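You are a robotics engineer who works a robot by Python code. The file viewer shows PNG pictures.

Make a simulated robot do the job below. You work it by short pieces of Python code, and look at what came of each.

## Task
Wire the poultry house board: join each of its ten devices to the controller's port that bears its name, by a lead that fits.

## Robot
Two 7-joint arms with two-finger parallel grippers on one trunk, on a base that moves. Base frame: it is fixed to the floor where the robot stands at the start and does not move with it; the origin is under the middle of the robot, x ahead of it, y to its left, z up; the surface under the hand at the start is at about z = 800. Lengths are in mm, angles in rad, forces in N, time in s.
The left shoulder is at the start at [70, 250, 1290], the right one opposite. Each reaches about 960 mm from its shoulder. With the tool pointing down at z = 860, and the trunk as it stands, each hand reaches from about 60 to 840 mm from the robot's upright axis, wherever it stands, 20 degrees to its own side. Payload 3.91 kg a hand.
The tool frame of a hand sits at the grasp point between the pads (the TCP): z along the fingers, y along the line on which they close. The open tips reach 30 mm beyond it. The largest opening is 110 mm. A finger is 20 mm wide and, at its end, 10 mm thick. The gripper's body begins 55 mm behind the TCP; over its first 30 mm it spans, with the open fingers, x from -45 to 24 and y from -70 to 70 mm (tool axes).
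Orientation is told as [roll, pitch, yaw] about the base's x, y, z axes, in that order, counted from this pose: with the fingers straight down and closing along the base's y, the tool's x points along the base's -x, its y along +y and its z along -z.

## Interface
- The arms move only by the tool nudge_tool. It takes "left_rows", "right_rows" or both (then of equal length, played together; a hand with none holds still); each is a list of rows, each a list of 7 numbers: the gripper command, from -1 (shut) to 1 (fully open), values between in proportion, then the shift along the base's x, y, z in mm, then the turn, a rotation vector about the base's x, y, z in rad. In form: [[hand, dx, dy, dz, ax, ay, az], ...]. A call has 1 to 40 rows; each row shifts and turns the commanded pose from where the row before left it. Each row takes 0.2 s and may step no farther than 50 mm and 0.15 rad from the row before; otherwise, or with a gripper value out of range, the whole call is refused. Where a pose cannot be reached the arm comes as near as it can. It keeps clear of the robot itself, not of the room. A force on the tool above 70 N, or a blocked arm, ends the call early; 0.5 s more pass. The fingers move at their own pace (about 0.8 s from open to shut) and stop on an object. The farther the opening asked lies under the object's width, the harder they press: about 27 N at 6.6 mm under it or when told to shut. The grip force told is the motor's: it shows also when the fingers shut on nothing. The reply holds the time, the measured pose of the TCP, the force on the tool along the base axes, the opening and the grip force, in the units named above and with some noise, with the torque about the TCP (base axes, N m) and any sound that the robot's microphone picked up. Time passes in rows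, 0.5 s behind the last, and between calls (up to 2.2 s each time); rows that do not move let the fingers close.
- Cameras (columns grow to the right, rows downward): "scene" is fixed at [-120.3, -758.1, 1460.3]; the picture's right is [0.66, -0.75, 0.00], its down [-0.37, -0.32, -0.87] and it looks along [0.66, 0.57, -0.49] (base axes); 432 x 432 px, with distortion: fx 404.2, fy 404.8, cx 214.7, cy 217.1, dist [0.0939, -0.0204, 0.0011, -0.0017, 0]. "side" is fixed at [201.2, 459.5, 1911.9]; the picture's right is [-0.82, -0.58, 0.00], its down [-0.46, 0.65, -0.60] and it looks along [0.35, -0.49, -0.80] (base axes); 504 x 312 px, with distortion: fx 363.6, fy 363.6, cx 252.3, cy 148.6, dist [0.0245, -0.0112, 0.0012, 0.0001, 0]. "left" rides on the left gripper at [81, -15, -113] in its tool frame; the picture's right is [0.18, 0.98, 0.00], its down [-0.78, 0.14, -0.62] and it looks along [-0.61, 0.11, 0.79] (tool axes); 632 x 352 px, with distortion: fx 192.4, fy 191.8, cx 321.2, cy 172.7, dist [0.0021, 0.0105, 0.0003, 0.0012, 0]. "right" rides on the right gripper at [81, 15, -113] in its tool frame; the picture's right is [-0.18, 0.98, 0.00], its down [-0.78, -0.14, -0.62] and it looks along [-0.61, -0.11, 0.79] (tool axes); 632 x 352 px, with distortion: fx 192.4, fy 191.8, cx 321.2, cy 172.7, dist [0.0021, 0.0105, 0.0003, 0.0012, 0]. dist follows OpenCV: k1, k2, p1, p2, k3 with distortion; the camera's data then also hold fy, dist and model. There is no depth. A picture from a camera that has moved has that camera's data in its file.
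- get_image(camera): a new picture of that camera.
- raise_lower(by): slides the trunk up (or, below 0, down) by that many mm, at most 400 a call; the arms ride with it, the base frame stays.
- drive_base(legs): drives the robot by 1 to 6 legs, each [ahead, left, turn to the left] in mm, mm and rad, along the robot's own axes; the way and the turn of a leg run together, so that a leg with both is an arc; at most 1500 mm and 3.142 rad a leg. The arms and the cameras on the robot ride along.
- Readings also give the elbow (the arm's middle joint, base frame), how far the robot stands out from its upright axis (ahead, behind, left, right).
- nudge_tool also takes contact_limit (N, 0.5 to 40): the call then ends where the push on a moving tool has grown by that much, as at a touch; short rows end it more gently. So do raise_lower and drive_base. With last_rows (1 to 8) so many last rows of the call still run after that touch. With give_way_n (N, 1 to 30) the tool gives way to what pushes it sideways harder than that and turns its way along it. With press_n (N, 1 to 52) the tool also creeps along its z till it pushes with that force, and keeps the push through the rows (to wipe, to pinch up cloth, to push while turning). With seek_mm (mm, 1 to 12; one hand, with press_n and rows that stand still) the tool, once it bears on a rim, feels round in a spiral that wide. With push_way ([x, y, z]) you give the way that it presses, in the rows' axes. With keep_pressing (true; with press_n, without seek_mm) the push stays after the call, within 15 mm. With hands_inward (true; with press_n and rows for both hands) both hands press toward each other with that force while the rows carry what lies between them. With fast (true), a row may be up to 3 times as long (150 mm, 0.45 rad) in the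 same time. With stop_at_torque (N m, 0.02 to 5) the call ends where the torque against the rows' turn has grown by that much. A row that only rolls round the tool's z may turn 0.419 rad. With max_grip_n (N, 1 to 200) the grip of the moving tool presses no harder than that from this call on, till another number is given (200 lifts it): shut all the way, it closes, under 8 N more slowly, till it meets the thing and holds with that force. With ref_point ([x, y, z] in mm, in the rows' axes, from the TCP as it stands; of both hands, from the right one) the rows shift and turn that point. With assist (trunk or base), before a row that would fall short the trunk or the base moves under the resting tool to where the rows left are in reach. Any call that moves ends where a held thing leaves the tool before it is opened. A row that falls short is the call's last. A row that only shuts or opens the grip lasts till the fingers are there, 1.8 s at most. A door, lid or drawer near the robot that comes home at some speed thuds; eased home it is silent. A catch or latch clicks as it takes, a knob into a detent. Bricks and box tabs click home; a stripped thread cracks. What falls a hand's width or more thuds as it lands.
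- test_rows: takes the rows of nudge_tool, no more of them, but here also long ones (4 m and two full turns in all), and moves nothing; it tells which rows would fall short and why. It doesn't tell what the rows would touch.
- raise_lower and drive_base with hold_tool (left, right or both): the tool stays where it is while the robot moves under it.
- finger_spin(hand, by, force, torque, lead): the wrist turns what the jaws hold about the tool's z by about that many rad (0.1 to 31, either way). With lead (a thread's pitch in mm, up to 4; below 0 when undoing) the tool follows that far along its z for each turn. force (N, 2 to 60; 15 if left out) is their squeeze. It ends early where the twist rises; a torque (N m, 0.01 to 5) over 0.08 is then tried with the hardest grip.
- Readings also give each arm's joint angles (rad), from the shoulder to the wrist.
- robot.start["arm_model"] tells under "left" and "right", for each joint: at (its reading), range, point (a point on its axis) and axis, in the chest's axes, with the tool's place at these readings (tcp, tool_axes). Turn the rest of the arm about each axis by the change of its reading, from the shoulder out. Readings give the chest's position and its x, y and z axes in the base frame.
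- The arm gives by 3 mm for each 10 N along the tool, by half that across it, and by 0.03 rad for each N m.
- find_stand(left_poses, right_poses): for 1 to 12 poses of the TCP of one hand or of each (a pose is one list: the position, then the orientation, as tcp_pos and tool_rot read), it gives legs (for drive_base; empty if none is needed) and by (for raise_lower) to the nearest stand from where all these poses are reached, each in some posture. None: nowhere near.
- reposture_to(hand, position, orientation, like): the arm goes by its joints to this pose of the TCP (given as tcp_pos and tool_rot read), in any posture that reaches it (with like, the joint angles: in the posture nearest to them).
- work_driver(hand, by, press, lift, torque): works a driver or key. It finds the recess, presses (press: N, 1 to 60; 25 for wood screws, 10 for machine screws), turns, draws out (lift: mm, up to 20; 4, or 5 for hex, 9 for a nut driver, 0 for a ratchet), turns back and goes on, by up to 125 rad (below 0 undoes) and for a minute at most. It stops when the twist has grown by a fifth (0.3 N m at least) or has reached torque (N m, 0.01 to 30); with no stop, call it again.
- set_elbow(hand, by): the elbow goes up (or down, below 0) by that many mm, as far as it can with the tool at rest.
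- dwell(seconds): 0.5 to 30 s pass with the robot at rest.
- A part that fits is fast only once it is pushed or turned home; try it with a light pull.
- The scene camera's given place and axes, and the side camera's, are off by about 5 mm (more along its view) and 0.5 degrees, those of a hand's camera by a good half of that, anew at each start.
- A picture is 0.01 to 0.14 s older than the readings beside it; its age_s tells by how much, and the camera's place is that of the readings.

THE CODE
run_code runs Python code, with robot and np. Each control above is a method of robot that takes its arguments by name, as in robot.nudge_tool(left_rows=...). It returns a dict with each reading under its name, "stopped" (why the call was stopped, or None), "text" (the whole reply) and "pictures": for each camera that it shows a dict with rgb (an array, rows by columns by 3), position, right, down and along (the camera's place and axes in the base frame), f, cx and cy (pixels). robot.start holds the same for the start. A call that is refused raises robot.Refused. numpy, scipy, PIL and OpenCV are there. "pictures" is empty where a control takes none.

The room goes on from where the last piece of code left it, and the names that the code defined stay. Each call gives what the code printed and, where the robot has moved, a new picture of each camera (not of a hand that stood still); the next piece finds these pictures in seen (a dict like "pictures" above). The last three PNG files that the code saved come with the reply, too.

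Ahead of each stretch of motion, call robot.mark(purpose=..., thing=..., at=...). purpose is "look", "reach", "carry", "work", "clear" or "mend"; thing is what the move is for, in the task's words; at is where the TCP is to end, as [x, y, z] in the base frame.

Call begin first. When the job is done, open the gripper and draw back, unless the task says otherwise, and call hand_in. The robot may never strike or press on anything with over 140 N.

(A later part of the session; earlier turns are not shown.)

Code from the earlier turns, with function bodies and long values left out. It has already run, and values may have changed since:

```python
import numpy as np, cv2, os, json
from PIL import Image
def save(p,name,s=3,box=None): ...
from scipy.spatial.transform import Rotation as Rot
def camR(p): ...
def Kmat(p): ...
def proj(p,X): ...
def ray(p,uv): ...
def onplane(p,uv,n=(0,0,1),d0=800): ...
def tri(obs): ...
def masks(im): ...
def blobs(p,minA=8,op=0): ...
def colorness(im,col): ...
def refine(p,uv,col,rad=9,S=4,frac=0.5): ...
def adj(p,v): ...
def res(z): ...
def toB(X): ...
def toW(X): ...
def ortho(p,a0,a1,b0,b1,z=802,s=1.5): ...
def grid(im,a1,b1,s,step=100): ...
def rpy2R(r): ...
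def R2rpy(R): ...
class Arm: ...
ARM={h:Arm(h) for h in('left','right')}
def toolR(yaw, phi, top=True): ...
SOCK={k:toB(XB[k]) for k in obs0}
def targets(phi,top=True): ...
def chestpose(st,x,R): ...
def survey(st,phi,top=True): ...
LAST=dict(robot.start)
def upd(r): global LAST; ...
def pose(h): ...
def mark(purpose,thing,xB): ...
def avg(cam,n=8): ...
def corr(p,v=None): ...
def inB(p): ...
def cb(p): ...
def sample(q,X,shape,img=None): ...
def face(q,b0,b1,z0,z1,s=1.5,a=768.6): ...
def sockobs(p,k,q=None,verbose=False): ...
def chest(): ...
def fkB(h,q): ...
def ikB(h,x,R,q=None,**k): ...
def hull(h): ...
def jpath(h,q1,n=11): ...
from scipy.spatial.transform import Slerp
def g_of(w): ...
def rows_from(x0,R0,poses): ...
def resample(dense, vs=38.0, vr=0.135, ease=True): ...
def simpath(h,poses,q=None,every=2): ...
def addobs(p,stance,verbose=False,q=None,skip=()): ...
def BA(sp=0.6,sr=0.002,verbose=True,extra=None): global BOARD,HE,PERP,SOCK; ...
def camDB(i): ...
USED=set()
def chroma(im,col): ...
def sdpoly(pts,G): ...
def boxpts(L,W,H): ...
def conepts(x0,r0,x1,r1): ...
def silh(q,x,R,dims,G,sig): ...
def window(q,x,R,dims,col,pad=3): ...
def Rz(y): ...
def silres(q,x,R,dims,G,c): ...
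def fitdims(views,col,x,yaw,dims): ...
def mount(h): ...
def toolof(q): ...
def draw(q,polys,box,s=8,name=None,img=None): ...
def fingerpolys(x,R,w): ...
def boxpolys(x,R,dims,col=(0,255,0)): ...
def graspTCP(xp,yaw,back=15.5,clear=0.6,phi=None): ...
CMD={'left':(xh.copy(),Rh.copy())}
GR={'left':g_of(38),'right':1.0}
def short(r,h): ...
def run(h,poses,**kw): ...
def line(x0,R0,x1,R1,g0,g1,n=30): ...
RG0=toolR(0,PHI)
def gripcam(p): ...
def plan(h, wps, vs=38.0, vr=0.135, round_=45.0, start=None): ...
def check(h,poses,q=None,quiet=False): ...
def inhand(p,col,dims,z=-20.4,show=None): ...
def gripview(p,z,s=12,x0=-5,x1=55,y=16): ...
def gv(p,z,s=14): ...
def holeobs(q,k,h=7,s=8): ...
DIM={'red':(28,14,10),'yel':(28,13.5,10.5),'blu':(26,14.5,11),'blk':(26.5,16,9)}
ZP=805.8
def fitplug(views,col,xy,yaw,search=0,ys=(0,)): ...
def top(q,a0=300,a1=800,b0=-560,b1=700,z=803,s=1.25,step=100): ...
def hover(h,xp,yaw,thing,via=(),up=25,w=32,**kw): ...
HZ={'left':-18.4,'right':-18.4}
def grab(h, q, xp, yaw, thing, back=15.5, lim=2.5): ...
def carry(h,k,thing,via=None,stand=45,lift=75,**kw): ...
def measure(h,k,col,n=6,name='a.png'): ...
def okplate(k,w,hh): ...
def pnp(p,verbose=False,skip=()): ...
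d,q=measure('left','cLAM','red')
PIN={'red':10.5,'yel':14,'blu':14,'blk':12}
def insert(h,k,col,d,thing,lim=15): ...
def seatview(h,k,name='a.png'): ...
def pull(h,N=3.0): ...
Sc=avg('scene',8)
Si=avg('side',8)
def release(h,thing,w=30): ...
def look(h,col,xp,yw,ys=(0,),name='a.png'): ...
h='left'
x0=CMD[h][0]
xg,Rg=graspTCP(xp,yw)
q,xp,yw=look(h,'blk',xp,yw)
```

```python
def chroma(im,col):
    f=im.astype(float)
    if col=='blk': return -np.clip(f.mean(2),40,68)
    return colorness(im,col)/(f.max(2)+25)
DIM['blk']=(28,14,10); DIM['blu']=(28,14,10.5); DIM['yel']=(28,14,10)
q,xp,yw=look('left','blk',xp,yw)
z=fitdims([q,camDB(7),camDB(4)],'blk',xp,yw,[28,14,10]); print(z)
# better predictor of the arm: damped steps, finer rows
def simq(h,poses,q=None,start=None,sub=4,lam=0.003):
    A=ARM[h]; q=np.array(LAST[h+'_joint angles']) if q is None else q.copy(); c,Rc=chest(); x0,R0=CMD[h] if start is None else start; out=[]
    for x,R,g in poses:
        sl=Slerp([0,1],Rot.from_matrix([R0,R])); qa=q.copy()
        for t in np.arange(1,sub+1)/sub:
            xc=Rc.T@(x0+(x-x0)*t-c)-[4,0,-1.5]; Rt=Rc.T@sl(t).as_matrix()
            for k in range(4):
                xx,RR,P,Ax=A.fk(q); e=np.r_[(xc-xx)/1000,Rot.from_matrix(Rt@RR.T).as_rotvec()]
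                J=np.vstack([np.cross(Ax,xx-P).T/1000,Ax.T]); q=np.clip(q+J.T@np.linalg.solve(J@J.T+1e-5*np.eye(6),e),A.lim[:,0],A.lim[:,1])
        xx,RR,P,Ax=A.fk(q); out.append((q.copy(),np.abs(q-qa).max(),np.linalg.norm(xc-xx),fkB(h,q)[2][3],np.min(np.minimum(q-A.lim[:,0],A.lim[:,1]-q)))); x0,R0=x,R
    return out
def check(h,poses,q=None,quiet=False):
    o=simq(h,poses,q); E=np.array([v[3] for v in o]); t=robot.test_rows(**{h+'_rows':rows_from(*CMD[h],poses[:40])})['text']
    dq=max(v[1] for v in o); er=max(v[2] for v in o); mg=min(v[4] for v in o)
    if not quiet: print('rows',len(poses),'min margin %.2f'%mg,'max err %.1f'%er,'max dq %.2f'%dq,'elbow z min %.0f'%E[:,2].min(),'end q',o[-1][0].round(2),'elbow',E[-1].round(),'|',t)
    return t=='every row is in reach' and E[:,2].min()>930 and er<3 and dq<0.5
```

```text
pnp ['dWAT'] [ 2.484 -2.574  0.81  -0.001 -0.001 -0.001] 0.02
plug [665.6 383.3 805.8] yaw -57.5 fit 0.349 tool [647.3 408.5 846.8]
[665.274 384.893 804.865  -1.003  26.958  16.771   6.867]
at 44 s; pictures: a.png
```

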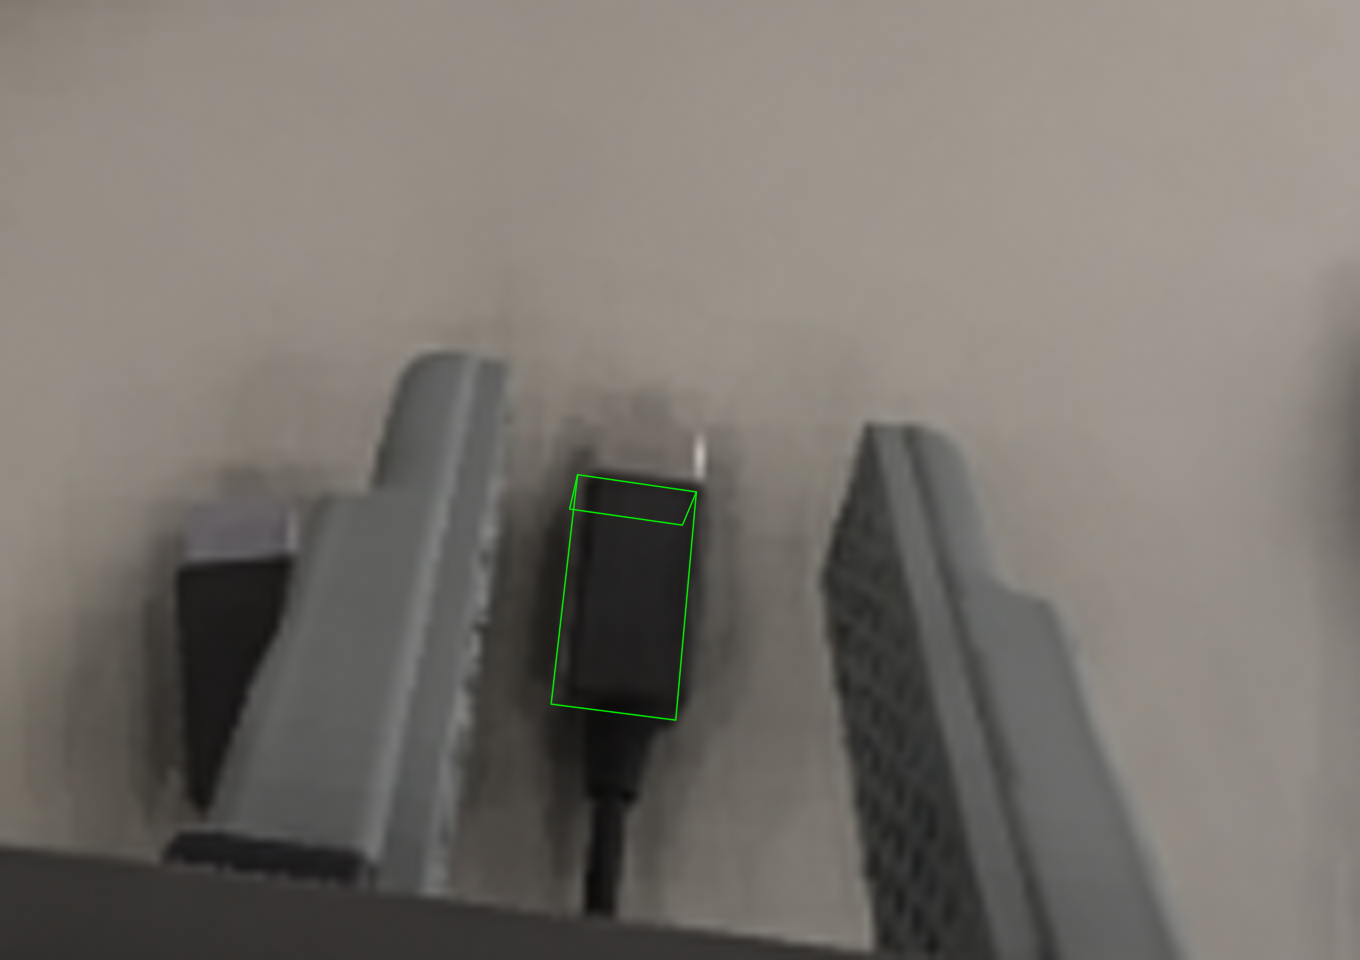

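```python
def from4(q,pts,box=(240,85),s=8,H=10):
    uv=(np.array(pts,float)+.5)/s-.5+box; X=onplane(q,uv,(0,0,1),ZP+H/2)
    f=(X[0]+X[1])/2; b=(X[2]+X[3])/2; yw=np.arctan2(*(f-b)[[1,0]]); print('L %.1f W %.1f %.1f yaw %.1f'%(np.linalg.norm(f-b),np.linalg.norm(X[0]-X[1]),np.linalg.norm(X[2]-X[3]),np.degrees(yw)),f.round(1))
    return np.r_[f[:2],ZP],yw
xp,yw=from4(q,[(588,472),(703,484),(568,697),(686,710)])
h='left'; GR[h]=g_of(28)
ok=grab(h,q,xp,yw,'black lead for SCALE, first plug')
if ok:
    x0,R0=CMD[h]; xs_=SOCK['cSCA']-[34.3+45,0,HZ[h]]
    ps=plan(h,[(x0+[0,0,70],None,None),(xs_+[-18,60,15],RG0,None),(xs_,RG0,None)],round_=70)
    for o in simq(h,ps): print(o[0].round(2),round(o[1],2),round(o[2],1),o[3].round())
    check(h,ps)
```

```text
L 27.6 W 13.6 13.3 yaw -56.5 [665.2 382.1 810.8]
grab correction [-1.1  2.3  0. ] turn 1.7 deg down -22.2
t 46.4 stop stopped in row 9 (left hand): the force on the tool changed by as much as was asked; the commanded pose now lies on the row's line, as far along as the tool got | tcp [647.7 413.7 825.3] F [ 1.6 -0.1  1. ] w 28.0 gf 0.7 q [ 1.45  1.1  -2.17  1.27  0.02  0.68 -1.94] elb [ 268.  558. 1170.]
   >> stopped in row 9 (left hand): the force on the tool changed by as much as was asked; the commanded pose now lies on the row's line, as far along as the tool got
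t 47.0 stop None | tcp [647.2 413.9 825.2] F [1.1 0.7 0.8] w 13.9 gf 26.9 q [ 1.45  1.1  -2.17  1.27  0.02  0.68 -1.94] elb [ 268.  558. 1168.]
[ 1.51  1.15 -2.19  1.35 -0.    0.6  -1.88] 0.08 0.0 [ 258.  568. 1178.]
[ 1.62  1.2  -2.25  1.48 -0.04  0.44 -1.76] 0.15 0.0 [ 239.  578. 1196.]
[ 1.72  1.22 -2.32  1.59 -0.06  0.27 -1.65] 0.18 0.0 [ 230.  581. 1210.]
[ 1.77  1.2  -2.36  1.69 -0.04  0.06 -1.57] 0.21 0.0 [ 237.  578. 1218.]
[ 1.76  1.15 -2.35  1.77  0.01 -0.16 -1.52] 0.22 0.0 [ 254.  570. 1220.]
[ 1.73  1.09 -2.32  1.84  0.06 -0.38 -1.46] 0.22 0.0 [ 276.  558. 1219.]
[ 1.7   1.01 -2.28  1.88  0.11 -0.59 -1.39] 0.21 0.0 [ 303.  541. 1217.]
[ 1.67  0.92 -2.24  1.9   0.17 -0.79 -1.32] 0.2 0.0 [ 334.  518. 1213.]
[ 1.64  0.83 -2.21  1.88  0.21 -0.89 -1.28] 0.09 0.0 [ 361.  493. 1208.]
[ 1.61  0.76 -2.2   1.85  0.22 -0.92 -1.26] 0.07 0.0 [ 380.  473. 1202.]
[ 1.6   0.73 -2.19  1.83  0.23 -0.93 -1.25] 0.03 0.0 [ 388.  464. 1199.]
rows 11 min margin 0.20 max err 0.0 max dq 0.22 elbow z min 1178 end q [ 1.6   0.73 -2.19  1.83  0.23 -0.93 -1.25] elbow [ 388.  464. 1199.] | every row is in reach
at 47 s; pictures: scene, left, side
```

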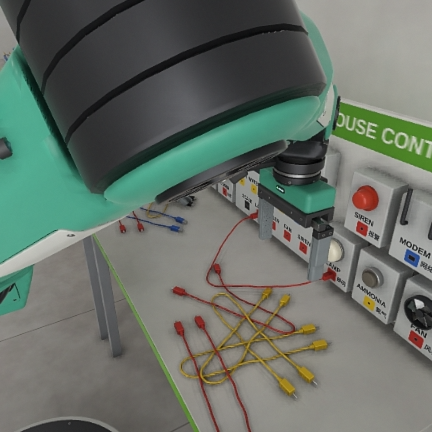

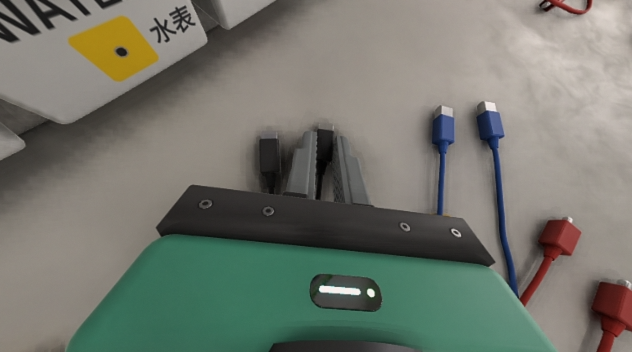

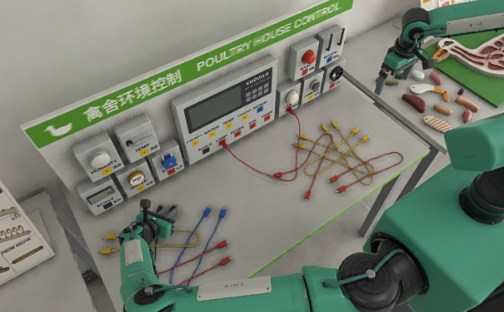

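```python
mark('carry','black lead, plug to the SCALE port',xs_); r=run(h,ps)
d,q=measure(h,'cSCA','blk')
x=SOCK['cSCA']; im=face(q,x[1]-20,x[1]+20,x[2]-20,x[2]+20,20,x[0]); im=(255*(im/255.)**.6).astype(np.uint8); cv2.drawMarker(im,(400,400),(0,255,255),cv2.MARKER_CROSS,40,1); Image.fromarray(im).save('b.png')
```

```text
t 49.6 stop None | tcp [689.9 190.2 883.2] F [ 0.4 -0.1 -0.9] w 13.9 gf 27.5 q [ 1.53  0.76 -2.08  1.83  0.24 -0.95 -1.34] elb [ 374.  472. 1180.]
pnp ['cTEM', 'cSCA', 'cDOS', 'cFAN', 'cSIR', 'dDOS'] [ 1.952 -0.902 -0.322 -0.     0.002 -0.001] 0.21
in hand [ 35.29   0.33 -18.4 ] w 13.9 | tool [691.  189.6 883.4] rot err [0.001 0.003 0.003] | to go [42.1   1.7  -0.21]
at 50 s; pictures: scene, left, side, a.png, b.png
```

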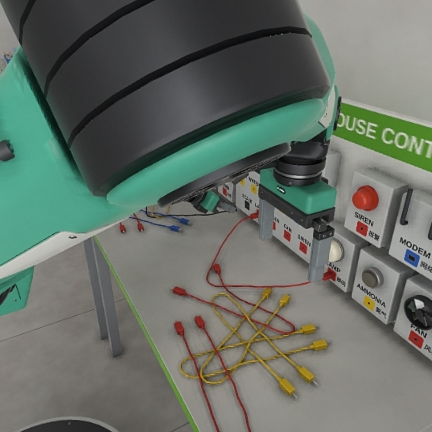

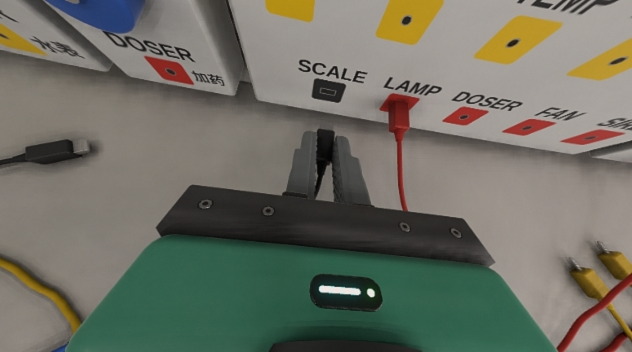

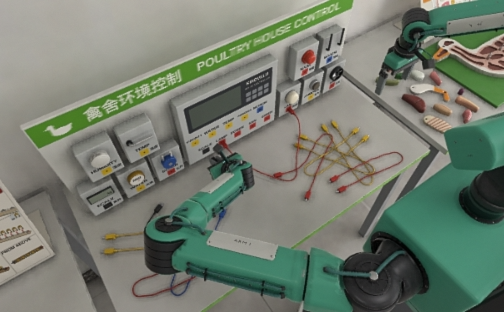

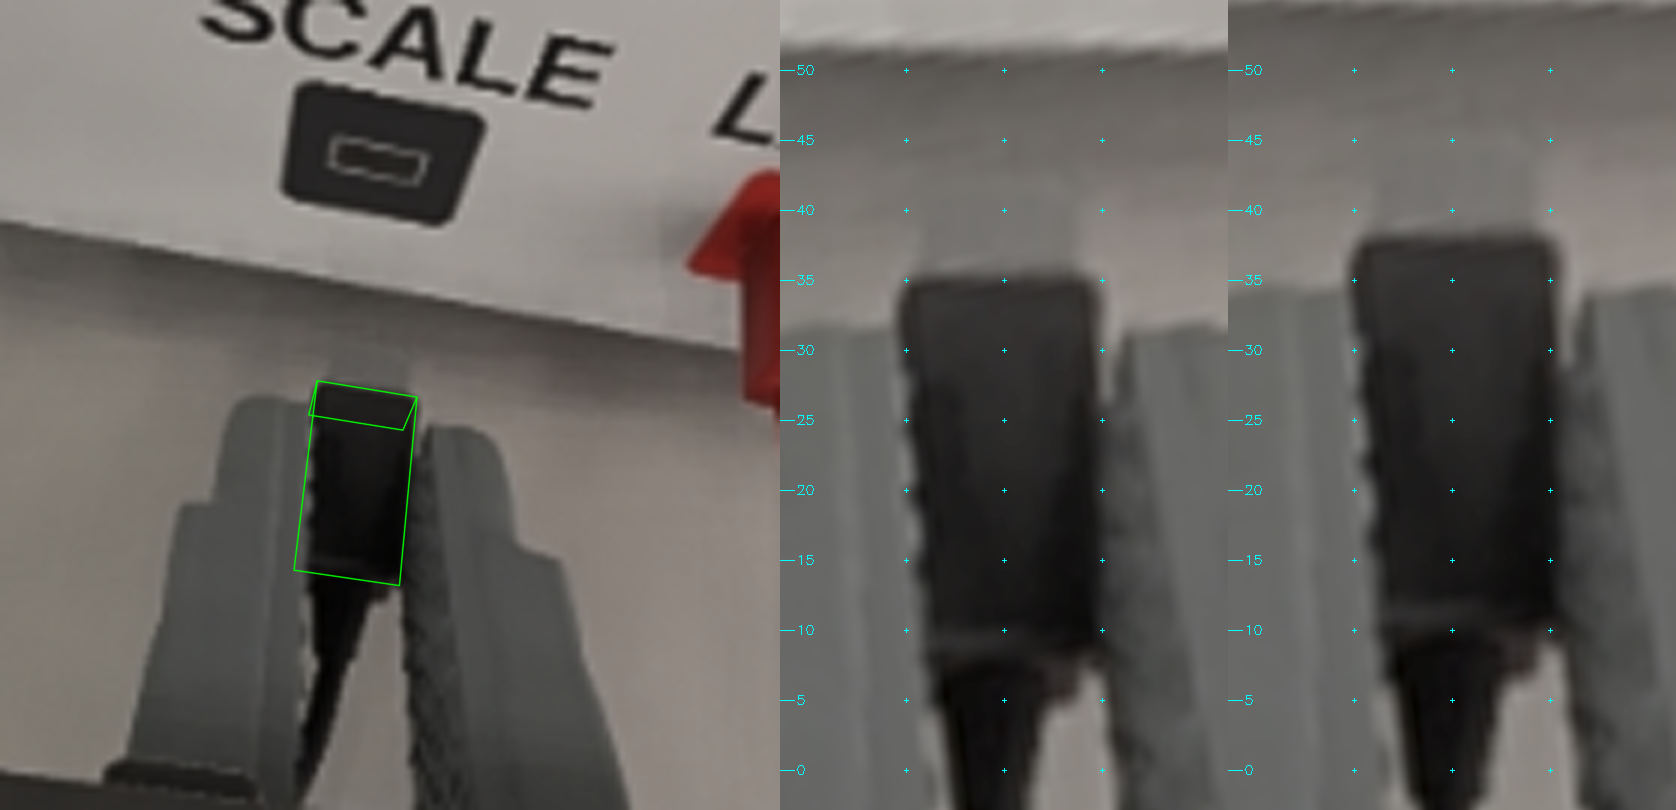

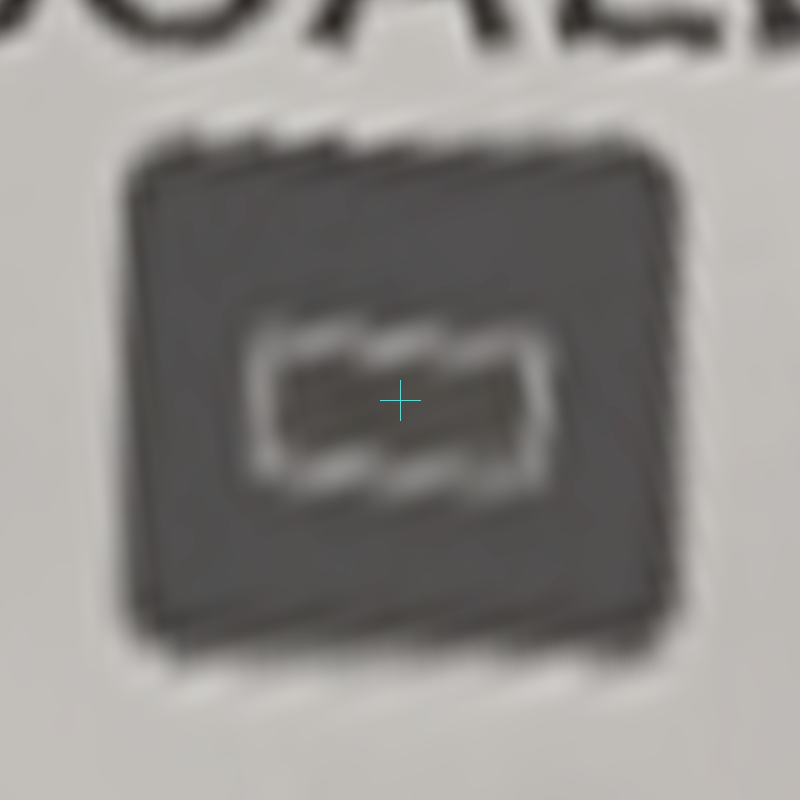

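```python
r,left=insert(h,'cSCA','blk',d,'black plug into the SCALE port'); q=seatview(h,'cSCA')
```

```text
t 52.7 stop stopped in row 10 (left hand): the force on the tool changed by as much as was asked; the commanded pose now lies on the row's line, as far along as the tool got | tcp [732.8 192.5 884.8] F [-4.1  1.6  2.2] w 13.9 gf 26.8 q [ 1.53  0.71 -2.07  1.69  0.3  -0.86 -1.38] elb [ 387.  454. 1181.]
   >> heard: snap
   >> stopped in row 10 (left hand): the force on the tool changed by as much as was asked; the commanded pose now lies on the row's line, as far along as the tool got
went 42.9 of 42.1 snap
pnp ['cHUM', 'cWAT', 'cTEM', 'cDOS', 'cFAN', 'cSIR', 'dDOS'] [ 0.998  0.435  0.764  0.    -0.002 -0.001] 0.84
tool [732.8 191.5 883.3] rel socket [ 35.5   0.3 -18.5]
at 53 s; pictures: scene, left, side, a.png
```

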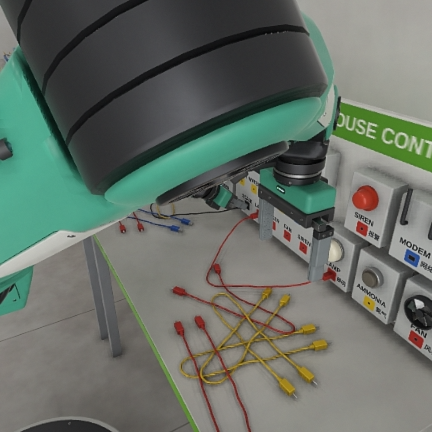

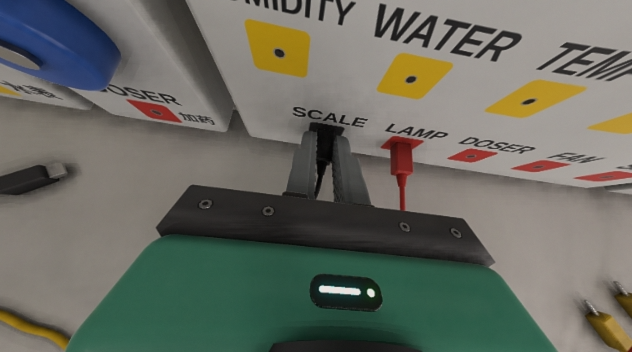

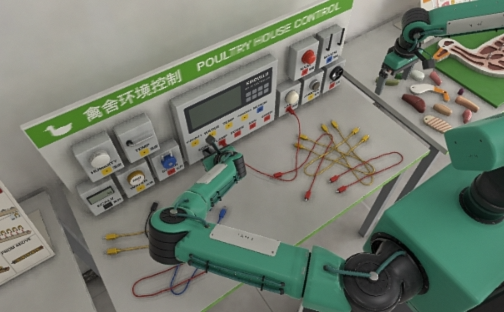

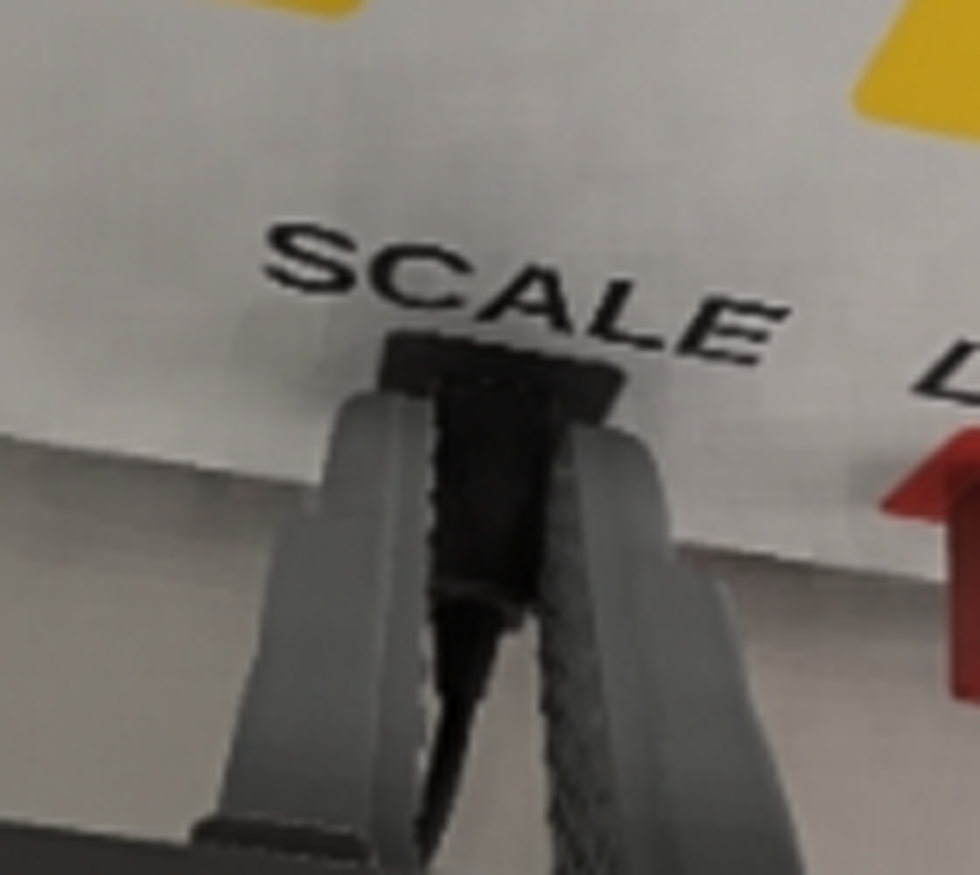

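```python
ok=pull(h,2.5); USED.add('cSCA')
Si=cb(avg('side',6))
xp,yw,c=fitplug([q,Si],'blk',[692,420],np.radians(-50),ys=(-15,0,15)); print(xp,np.degrees(yw),c)
if ok:
    release(h,'black plug in the SCALE port'); x0=CMD[h][0]; xg,Rg=graspTCP(xp,yw)
    r=hover(h,xp,yw,'black lead for SCALE, second plug',via=[(x0+[-50,0,40],RG0,None),(xg+[0,-40,70],Rg,None)],round_=60,w=32)
    if r: q,xp,yw=look(h,'blk',xp,yw)
```

```text
t 53.3 stop None | tcp [732.6 192.5 884.5] F [4.5 0.2 1.3] w 13.9 gf 27.2 q [ 1.53  0.71 -2.07  1.7   0.28 -0.86 -1.37] elb [ 390.  455. 1181.]
   >> left_mean force: [3.41, -0.74, 1.79]
   >> right_mean force: [0.33, 0.11, -0.17]
pull 4.5 N, moved -0.2 of -3.1
[697.392 413.313 805.8  ] -46.318370433095986 0.48855592489454885
t 54.6 stop None | tcp [731.6 193.4 883.4] F [ 1.1 -0.1  0.1] w 29.8 gf 0.0 q [ 1.53  0.71 -2.07  1.69  0.28 -0.86 -1.38] elb [ 388.  456. 1178.]
rows 11 min margin 0.13 max err 0.0 max dq 0.23 elbow z min 1185 end q [ 1.62  1.09 -2.36  1.28  0.2   0.57 -1.94] elbow [ 279.  557. 1195.] | every row is in reach
t 58.2 stop None | tcp [674.7 439.7 850.7] F [-0.7  0.5  0.3] w 32.0 gf 0.0 q [ 1.5   1.12 -2.16  1.27  0.02  0.57 -1.82] elb [ 267.  560. 1178.]
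pnp ['dWAT', 'dDOS'] [ 1.094  0.106  0.941  0.001 -0.001 -0.   ] 0.01
plug [697.4 413.3 805.8] yaw -46.3 fit 0.000 tool [675.2 437.9 848.9]
at 58 s; pictures: scene, left, side, a.png
```

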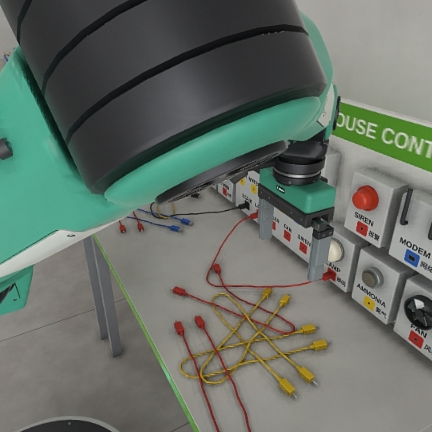

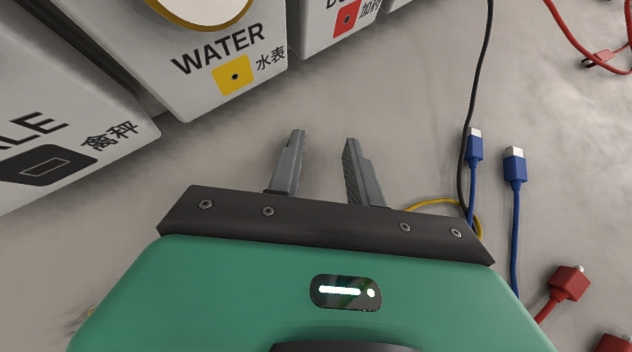

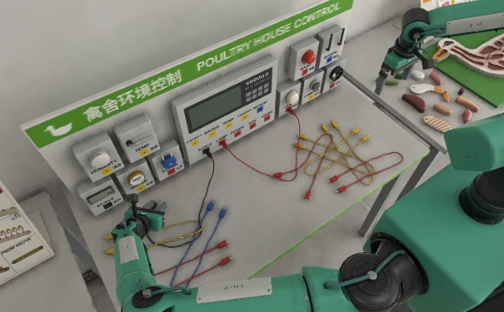

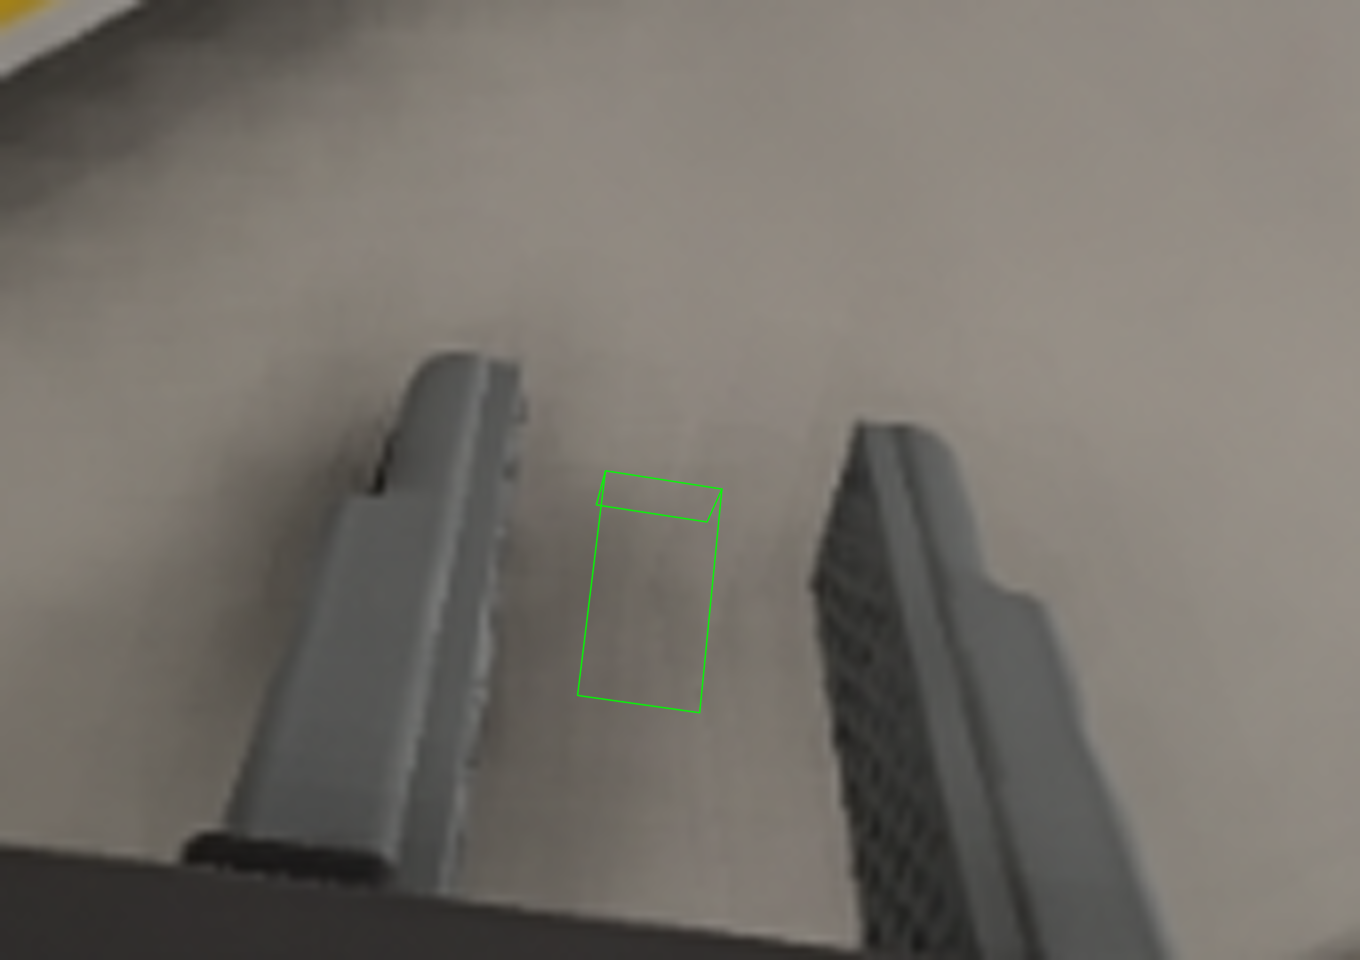

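```python
Si2=cb(avg('side',10)); Sc=cb(avg('scene',10))
Image.fromarray(np.hstack([top(Si,560,780,360,560,806,4,50),top(Si2,560,780,360,560,806,4,50)])).save('a.png')
Image.fromarray(np.hstack([top(q,560,780,360,560,811,4,50),top(Sc,560,780,360,560,806,4,50)])).save('b.png')
```

```text
at 58 s; pictures: a.png, b.png
```

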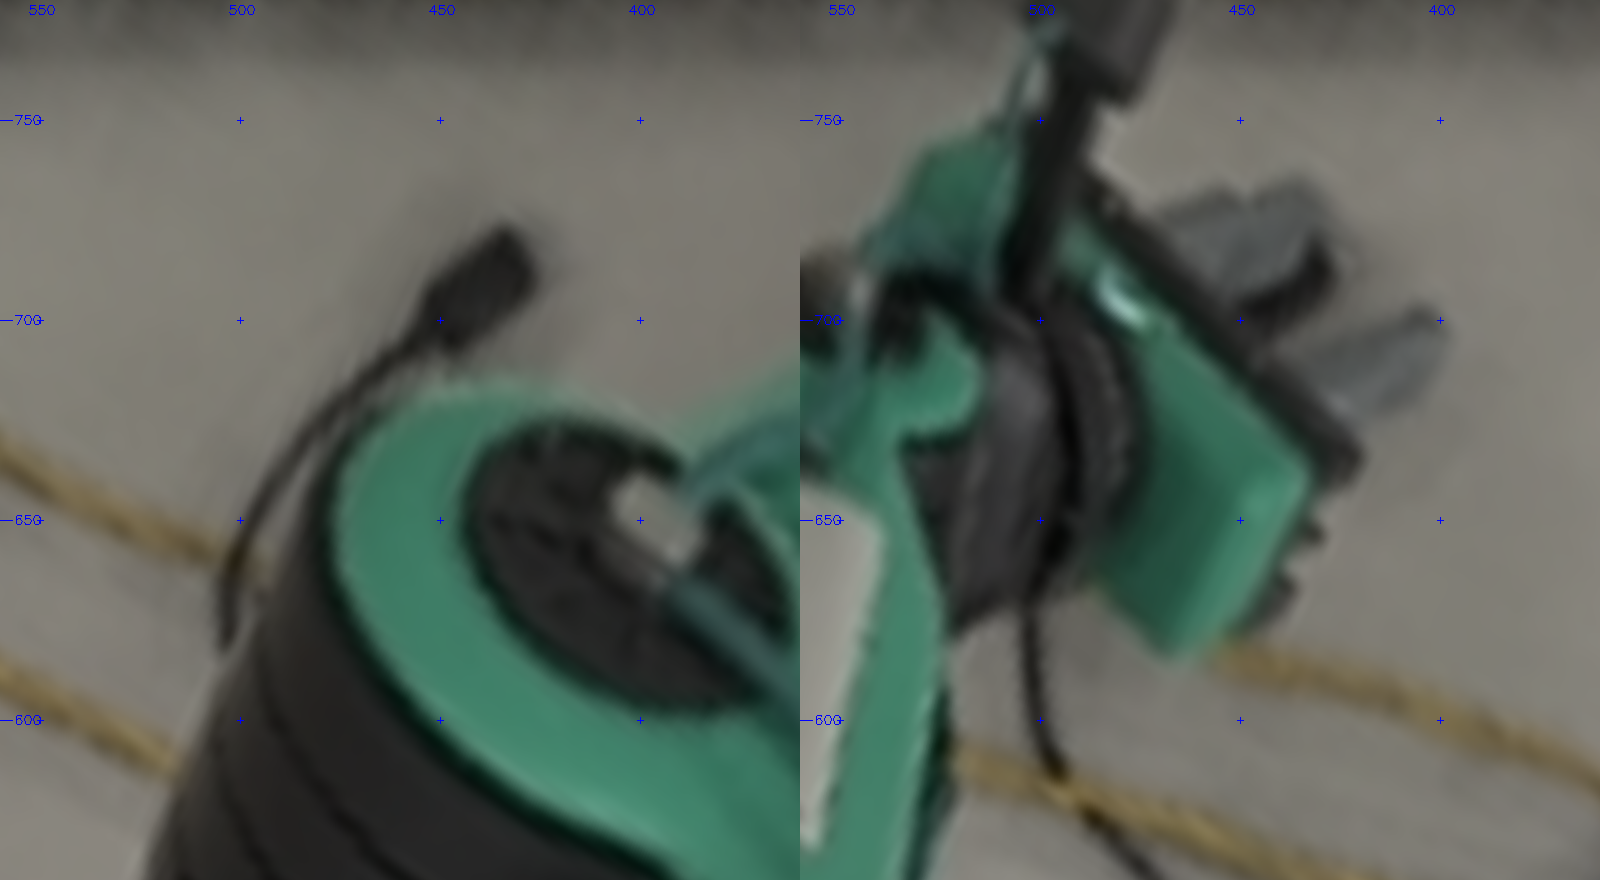

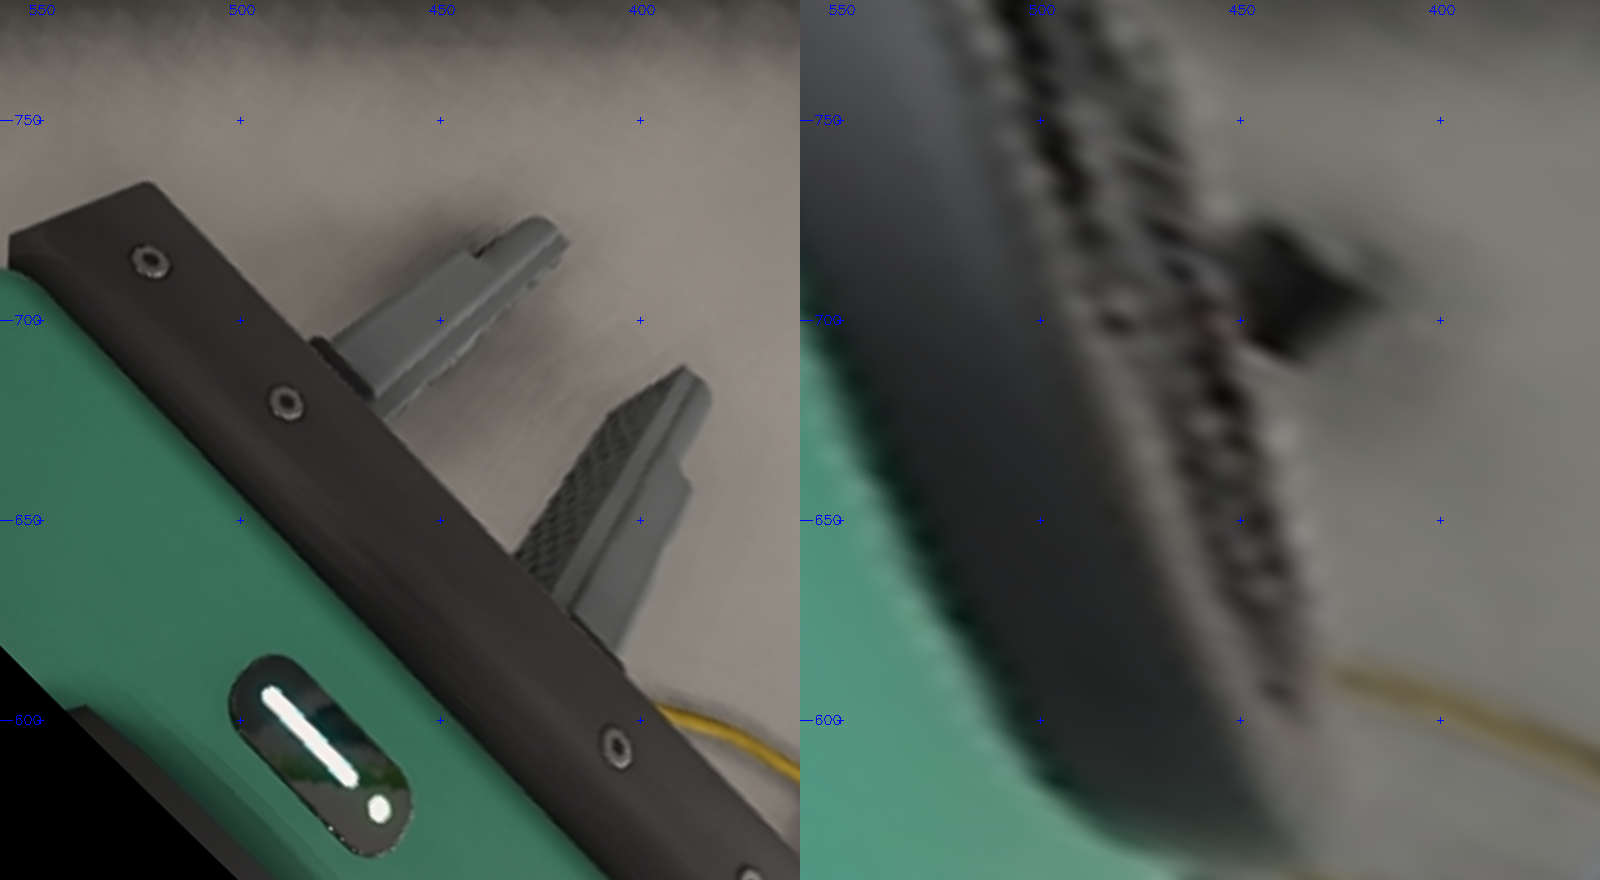

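```python
xp,yw,c=fitplug([Si],'blk',[715.5,429],np.radians(-52)); print(xp,np.degrees(yw),c)
r=hover(h,xp,yw,'black lead for SCALE, second plug',up=18,w=32)
q,xp2,yw2=look(h,'blk',xp,yw)
```

```text
[715.624 430.094 805.8  ] -51.32096672062102 0.15135168762999973
rows 1 min margin 0.42 max err 0.0 max dq 0.20 elbow z min 1164 end q [ 1.45  1.04 -2.14  1.07  0.03  0.76 -1.86] elbow [ 293.  547. 1164.] | every row is in reach
t 59.0 stop None | tcp [692.7 457.7 844.1] F [-0.3 -0.9 -0.5] w 32.0 gf 0.0 q [ 1.44  1.04 -2.13  1.07  0.02  0.76 -1.86] elb [ 289.  546. 1165.]
pnp ['dSCA', 'dWAT'] [ 1.074 -0.684  1.92   0.001 -0.001 -0.002] 0.03
plug [717.3 432.2 805.8] yaw -47.9 fit 0.366 tool [693.8 456.3 842.4]
at 59 s; pictures: scene, left, side, a.png
```

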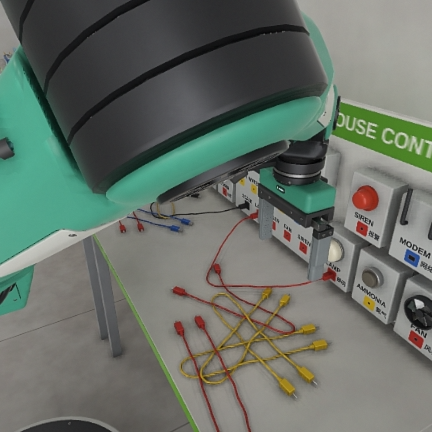

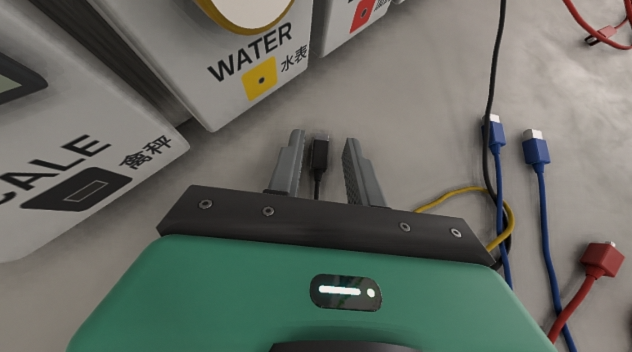

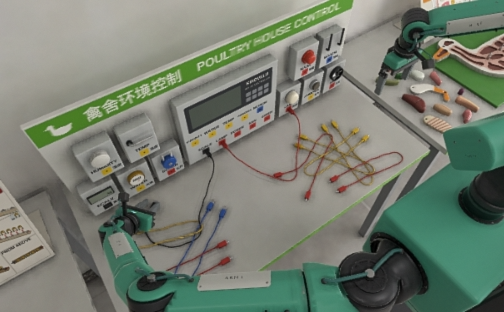

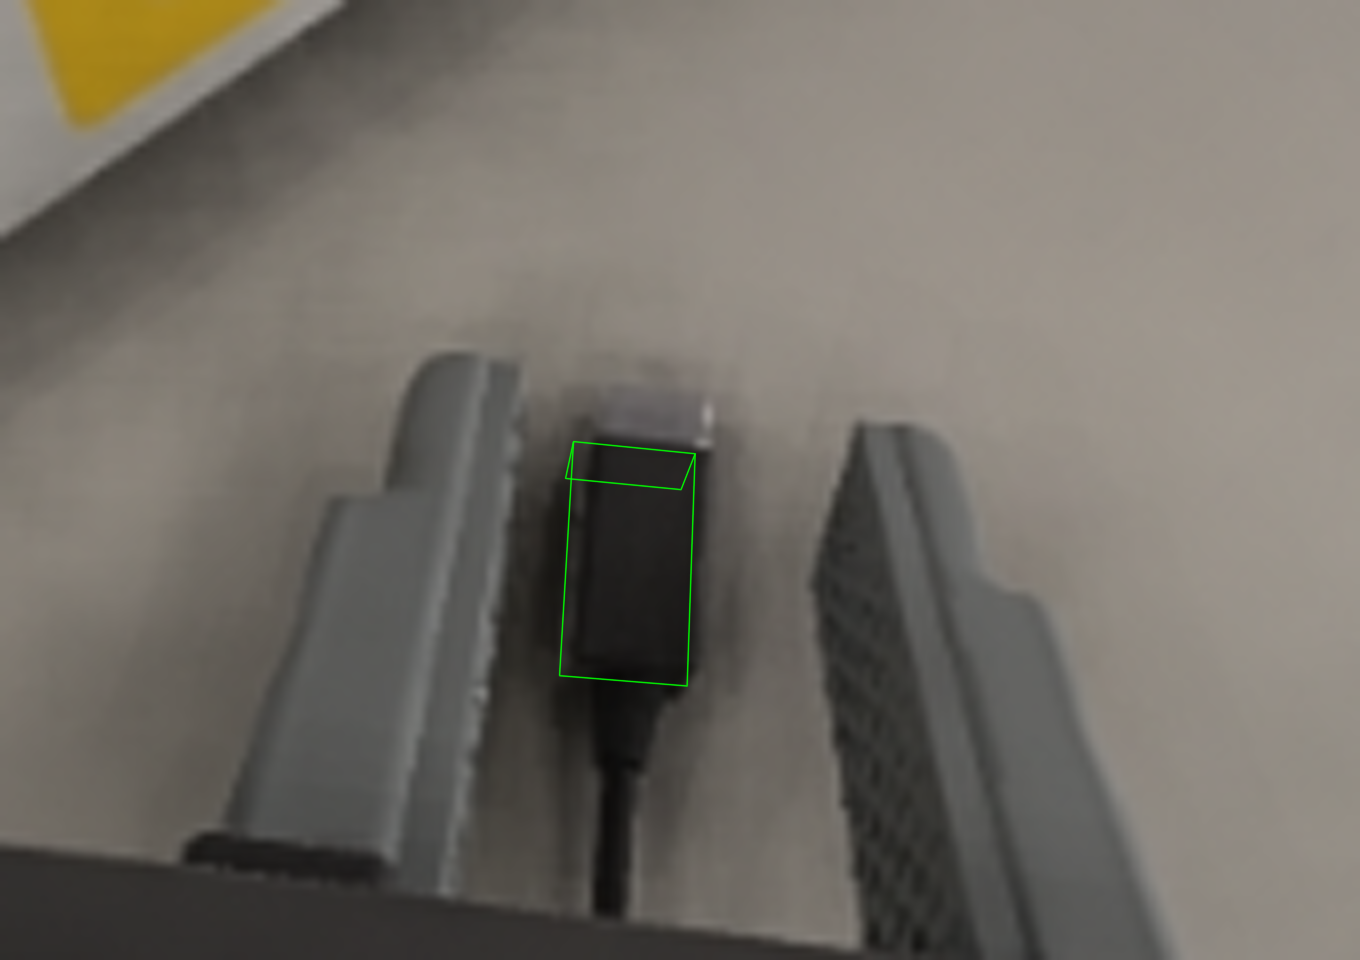

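```python
xp,yw=from4(q,[(594,436),(712,448),(576,668),(696,680)])
ok=grab(h,q,xp,yw,'black lead for SCALE, second plug')
def show(h,ps):
    for o,p in zip(simq(h,ps),ps): print(p[0].round(),o[0].round(2),round(o[1],2),round(o[2],1),o[3].round())
if ok:
    x0,R0=CMD[h]; xs_=SOCK['dSCA']-[34.3+45,0,HZ[h]]
    ps=plan(h,[(x0+[-8,5,55],None,None),(xs_+[-14,-25,10],RG0,None),(xs_,RG0,None)],round_=70)
    show(h,ps+[(xs_+[a,0,0],RG0,-1) for a in(15,30,45)]); check(h,ps)
```

```text
L 28.0 W 13.6 13.2 yaw -49.4 [716.3 430.1 810.8]
grab correction [ 0.1 -0.1  0. ] turn 1.9 deg down -17.8
t 61.4 stop stopped in row 9 (left hand): the force on the tool changed by as much as was asked; the commanded pose now lies on the row's line, as far along as the tool got | tcp [694.4 455.  824.7] F [ 0.7 -0.7  1.1] w 32.0 gf 0.0 q [ 1.39  1.03 -2.1   1.06  0.05  0.72 -1.88] elb [ 292.  542. 1156.]
   >> stopped in row 9 (left hand): the force on the tool changed by as much as was asked; the commanded pose now lies on the row's line, as far along as the tool got
t 61.9 stop None | tcp [695.3 456.7 825.5] F [1.2 0.6 0.8] w 13.6 gf 27.0 q [ 1.39  1.03 -2.1   1.06  0.05  0.72 -1.88] elb [ 291.  545. 1153.]
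[693. 458. 836.] [ 1.42  1.07 -2.11  1.14  0.05  0.63 -1.84] 0.09 0.0 [ 283.  553. 1161.]
[690. 460. 855.] [ 1.49  1.13 -2.15  1.26  0.04  0.47 -1.76] 0.16 0.0 [ 264.  565. 1177.]
[687. 465. 870.] [ 1.56  1.17 -2.19  1.36  0.03  0.32 -1.68] 0.15 0.0 [ 250.  573. 1189.]
[684. 476. 878.] [ 1.62  1.2  -2.23  1.43  0.03  0.18 -1.61] 0.13 0.0 [ 239.  578. 1198.]
[682. 493. 880.] [ 1.64  1.22 -2.26  1.47  0.06  0.07 -1.57] 0.12 0.0 [ 231.  582. 1201.]
[679. 513. 880.] [ 1.65  1.24 -2.27  1.49  0.09 -0.04 -1.54] 0.11 0.0 [ 224.  584. 1201.]
[677. 531. 880.] [ 1.66  1.25 -2.27  1.5   0.12 -0.15 -1.51] 0.11 0.0 [ 221.  586. 1201.]
[683. 552. 874.] [ 1.62  1.24 -2.24  1.44  0.12 -0.14 -1.48] 0.06 0.0 [ 226.  584. 1197.]
[689. 563. 870.] [ 1.59  1.22 -2.22  1.39  0.11 -0.11 -1.47] 0.05 0.0 [ 230.  582. 1192.]
[704. 563. 870.] [ 1.58  1.18 -2.22  1.34  0.13 -0.09 -1.46] 0.05 0.0 [ 245.  576. 1192.]
[719. 563. 870.] [ 1.58  1.14 -2.23  1.29  0.14 -0.07 -1.45] 0.05 0.0 [ 259.  569. 1191.]
[734. 563. 870.] [ 1.57  1.1  -2.23  1.23  0.16 -0.05 -1.44] 0.05 0.0 [ 273.  561. 1190.]
rows 9 min margin 0.30 max err 0.0 max dq 0.16 elbow z min 1161 end q [ 1.59  1.22 -2.22  1.39  0.11 -0.11 -1.47] elbow [ 230.  582. 1192.] | every row is in reach
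at 62 s; pictures: scene, left, side
```

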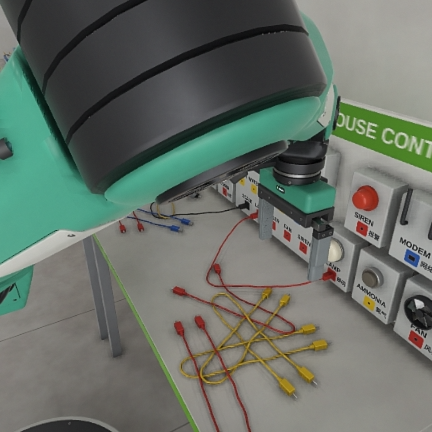

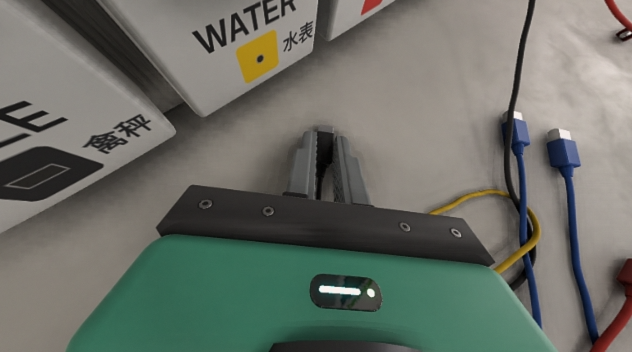

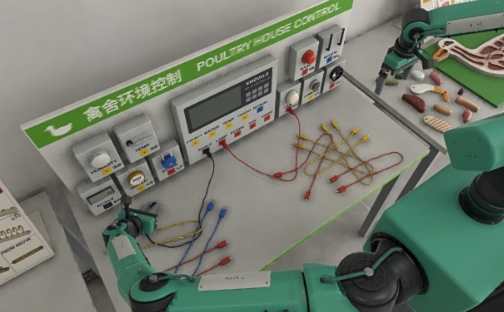

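```python
mark('carry','black lead, plug to the SCALE device',xs_); r=run(h,ps)
d,q=measure(h,'dSCA','blk')
```

```text
t 64.2 stop None | tcp [686.7 563.2 870.7] F [ 0.3 -0.5 -0.5] w 13.6 gf 27.1 q [ 1.62  1.22 -2.25  1.4   0.06 -0.11 -1.41] elb [ 224.  580. 1194.]
pnp ['dSCA', 'dWAT', 'dDOS'] [ 1.514 -0.666  0.016 -0.001  0.     0.   ] 0.04
in hand [ 33.12   0.42 -18.4 ] w 13.9 | tool [688.  562.1 868.6] rot err [0.002 0.004 0.005] | to go [47.37 -0.07  1.54]
at 64 s; pictures: scene, left, side, a.png
```

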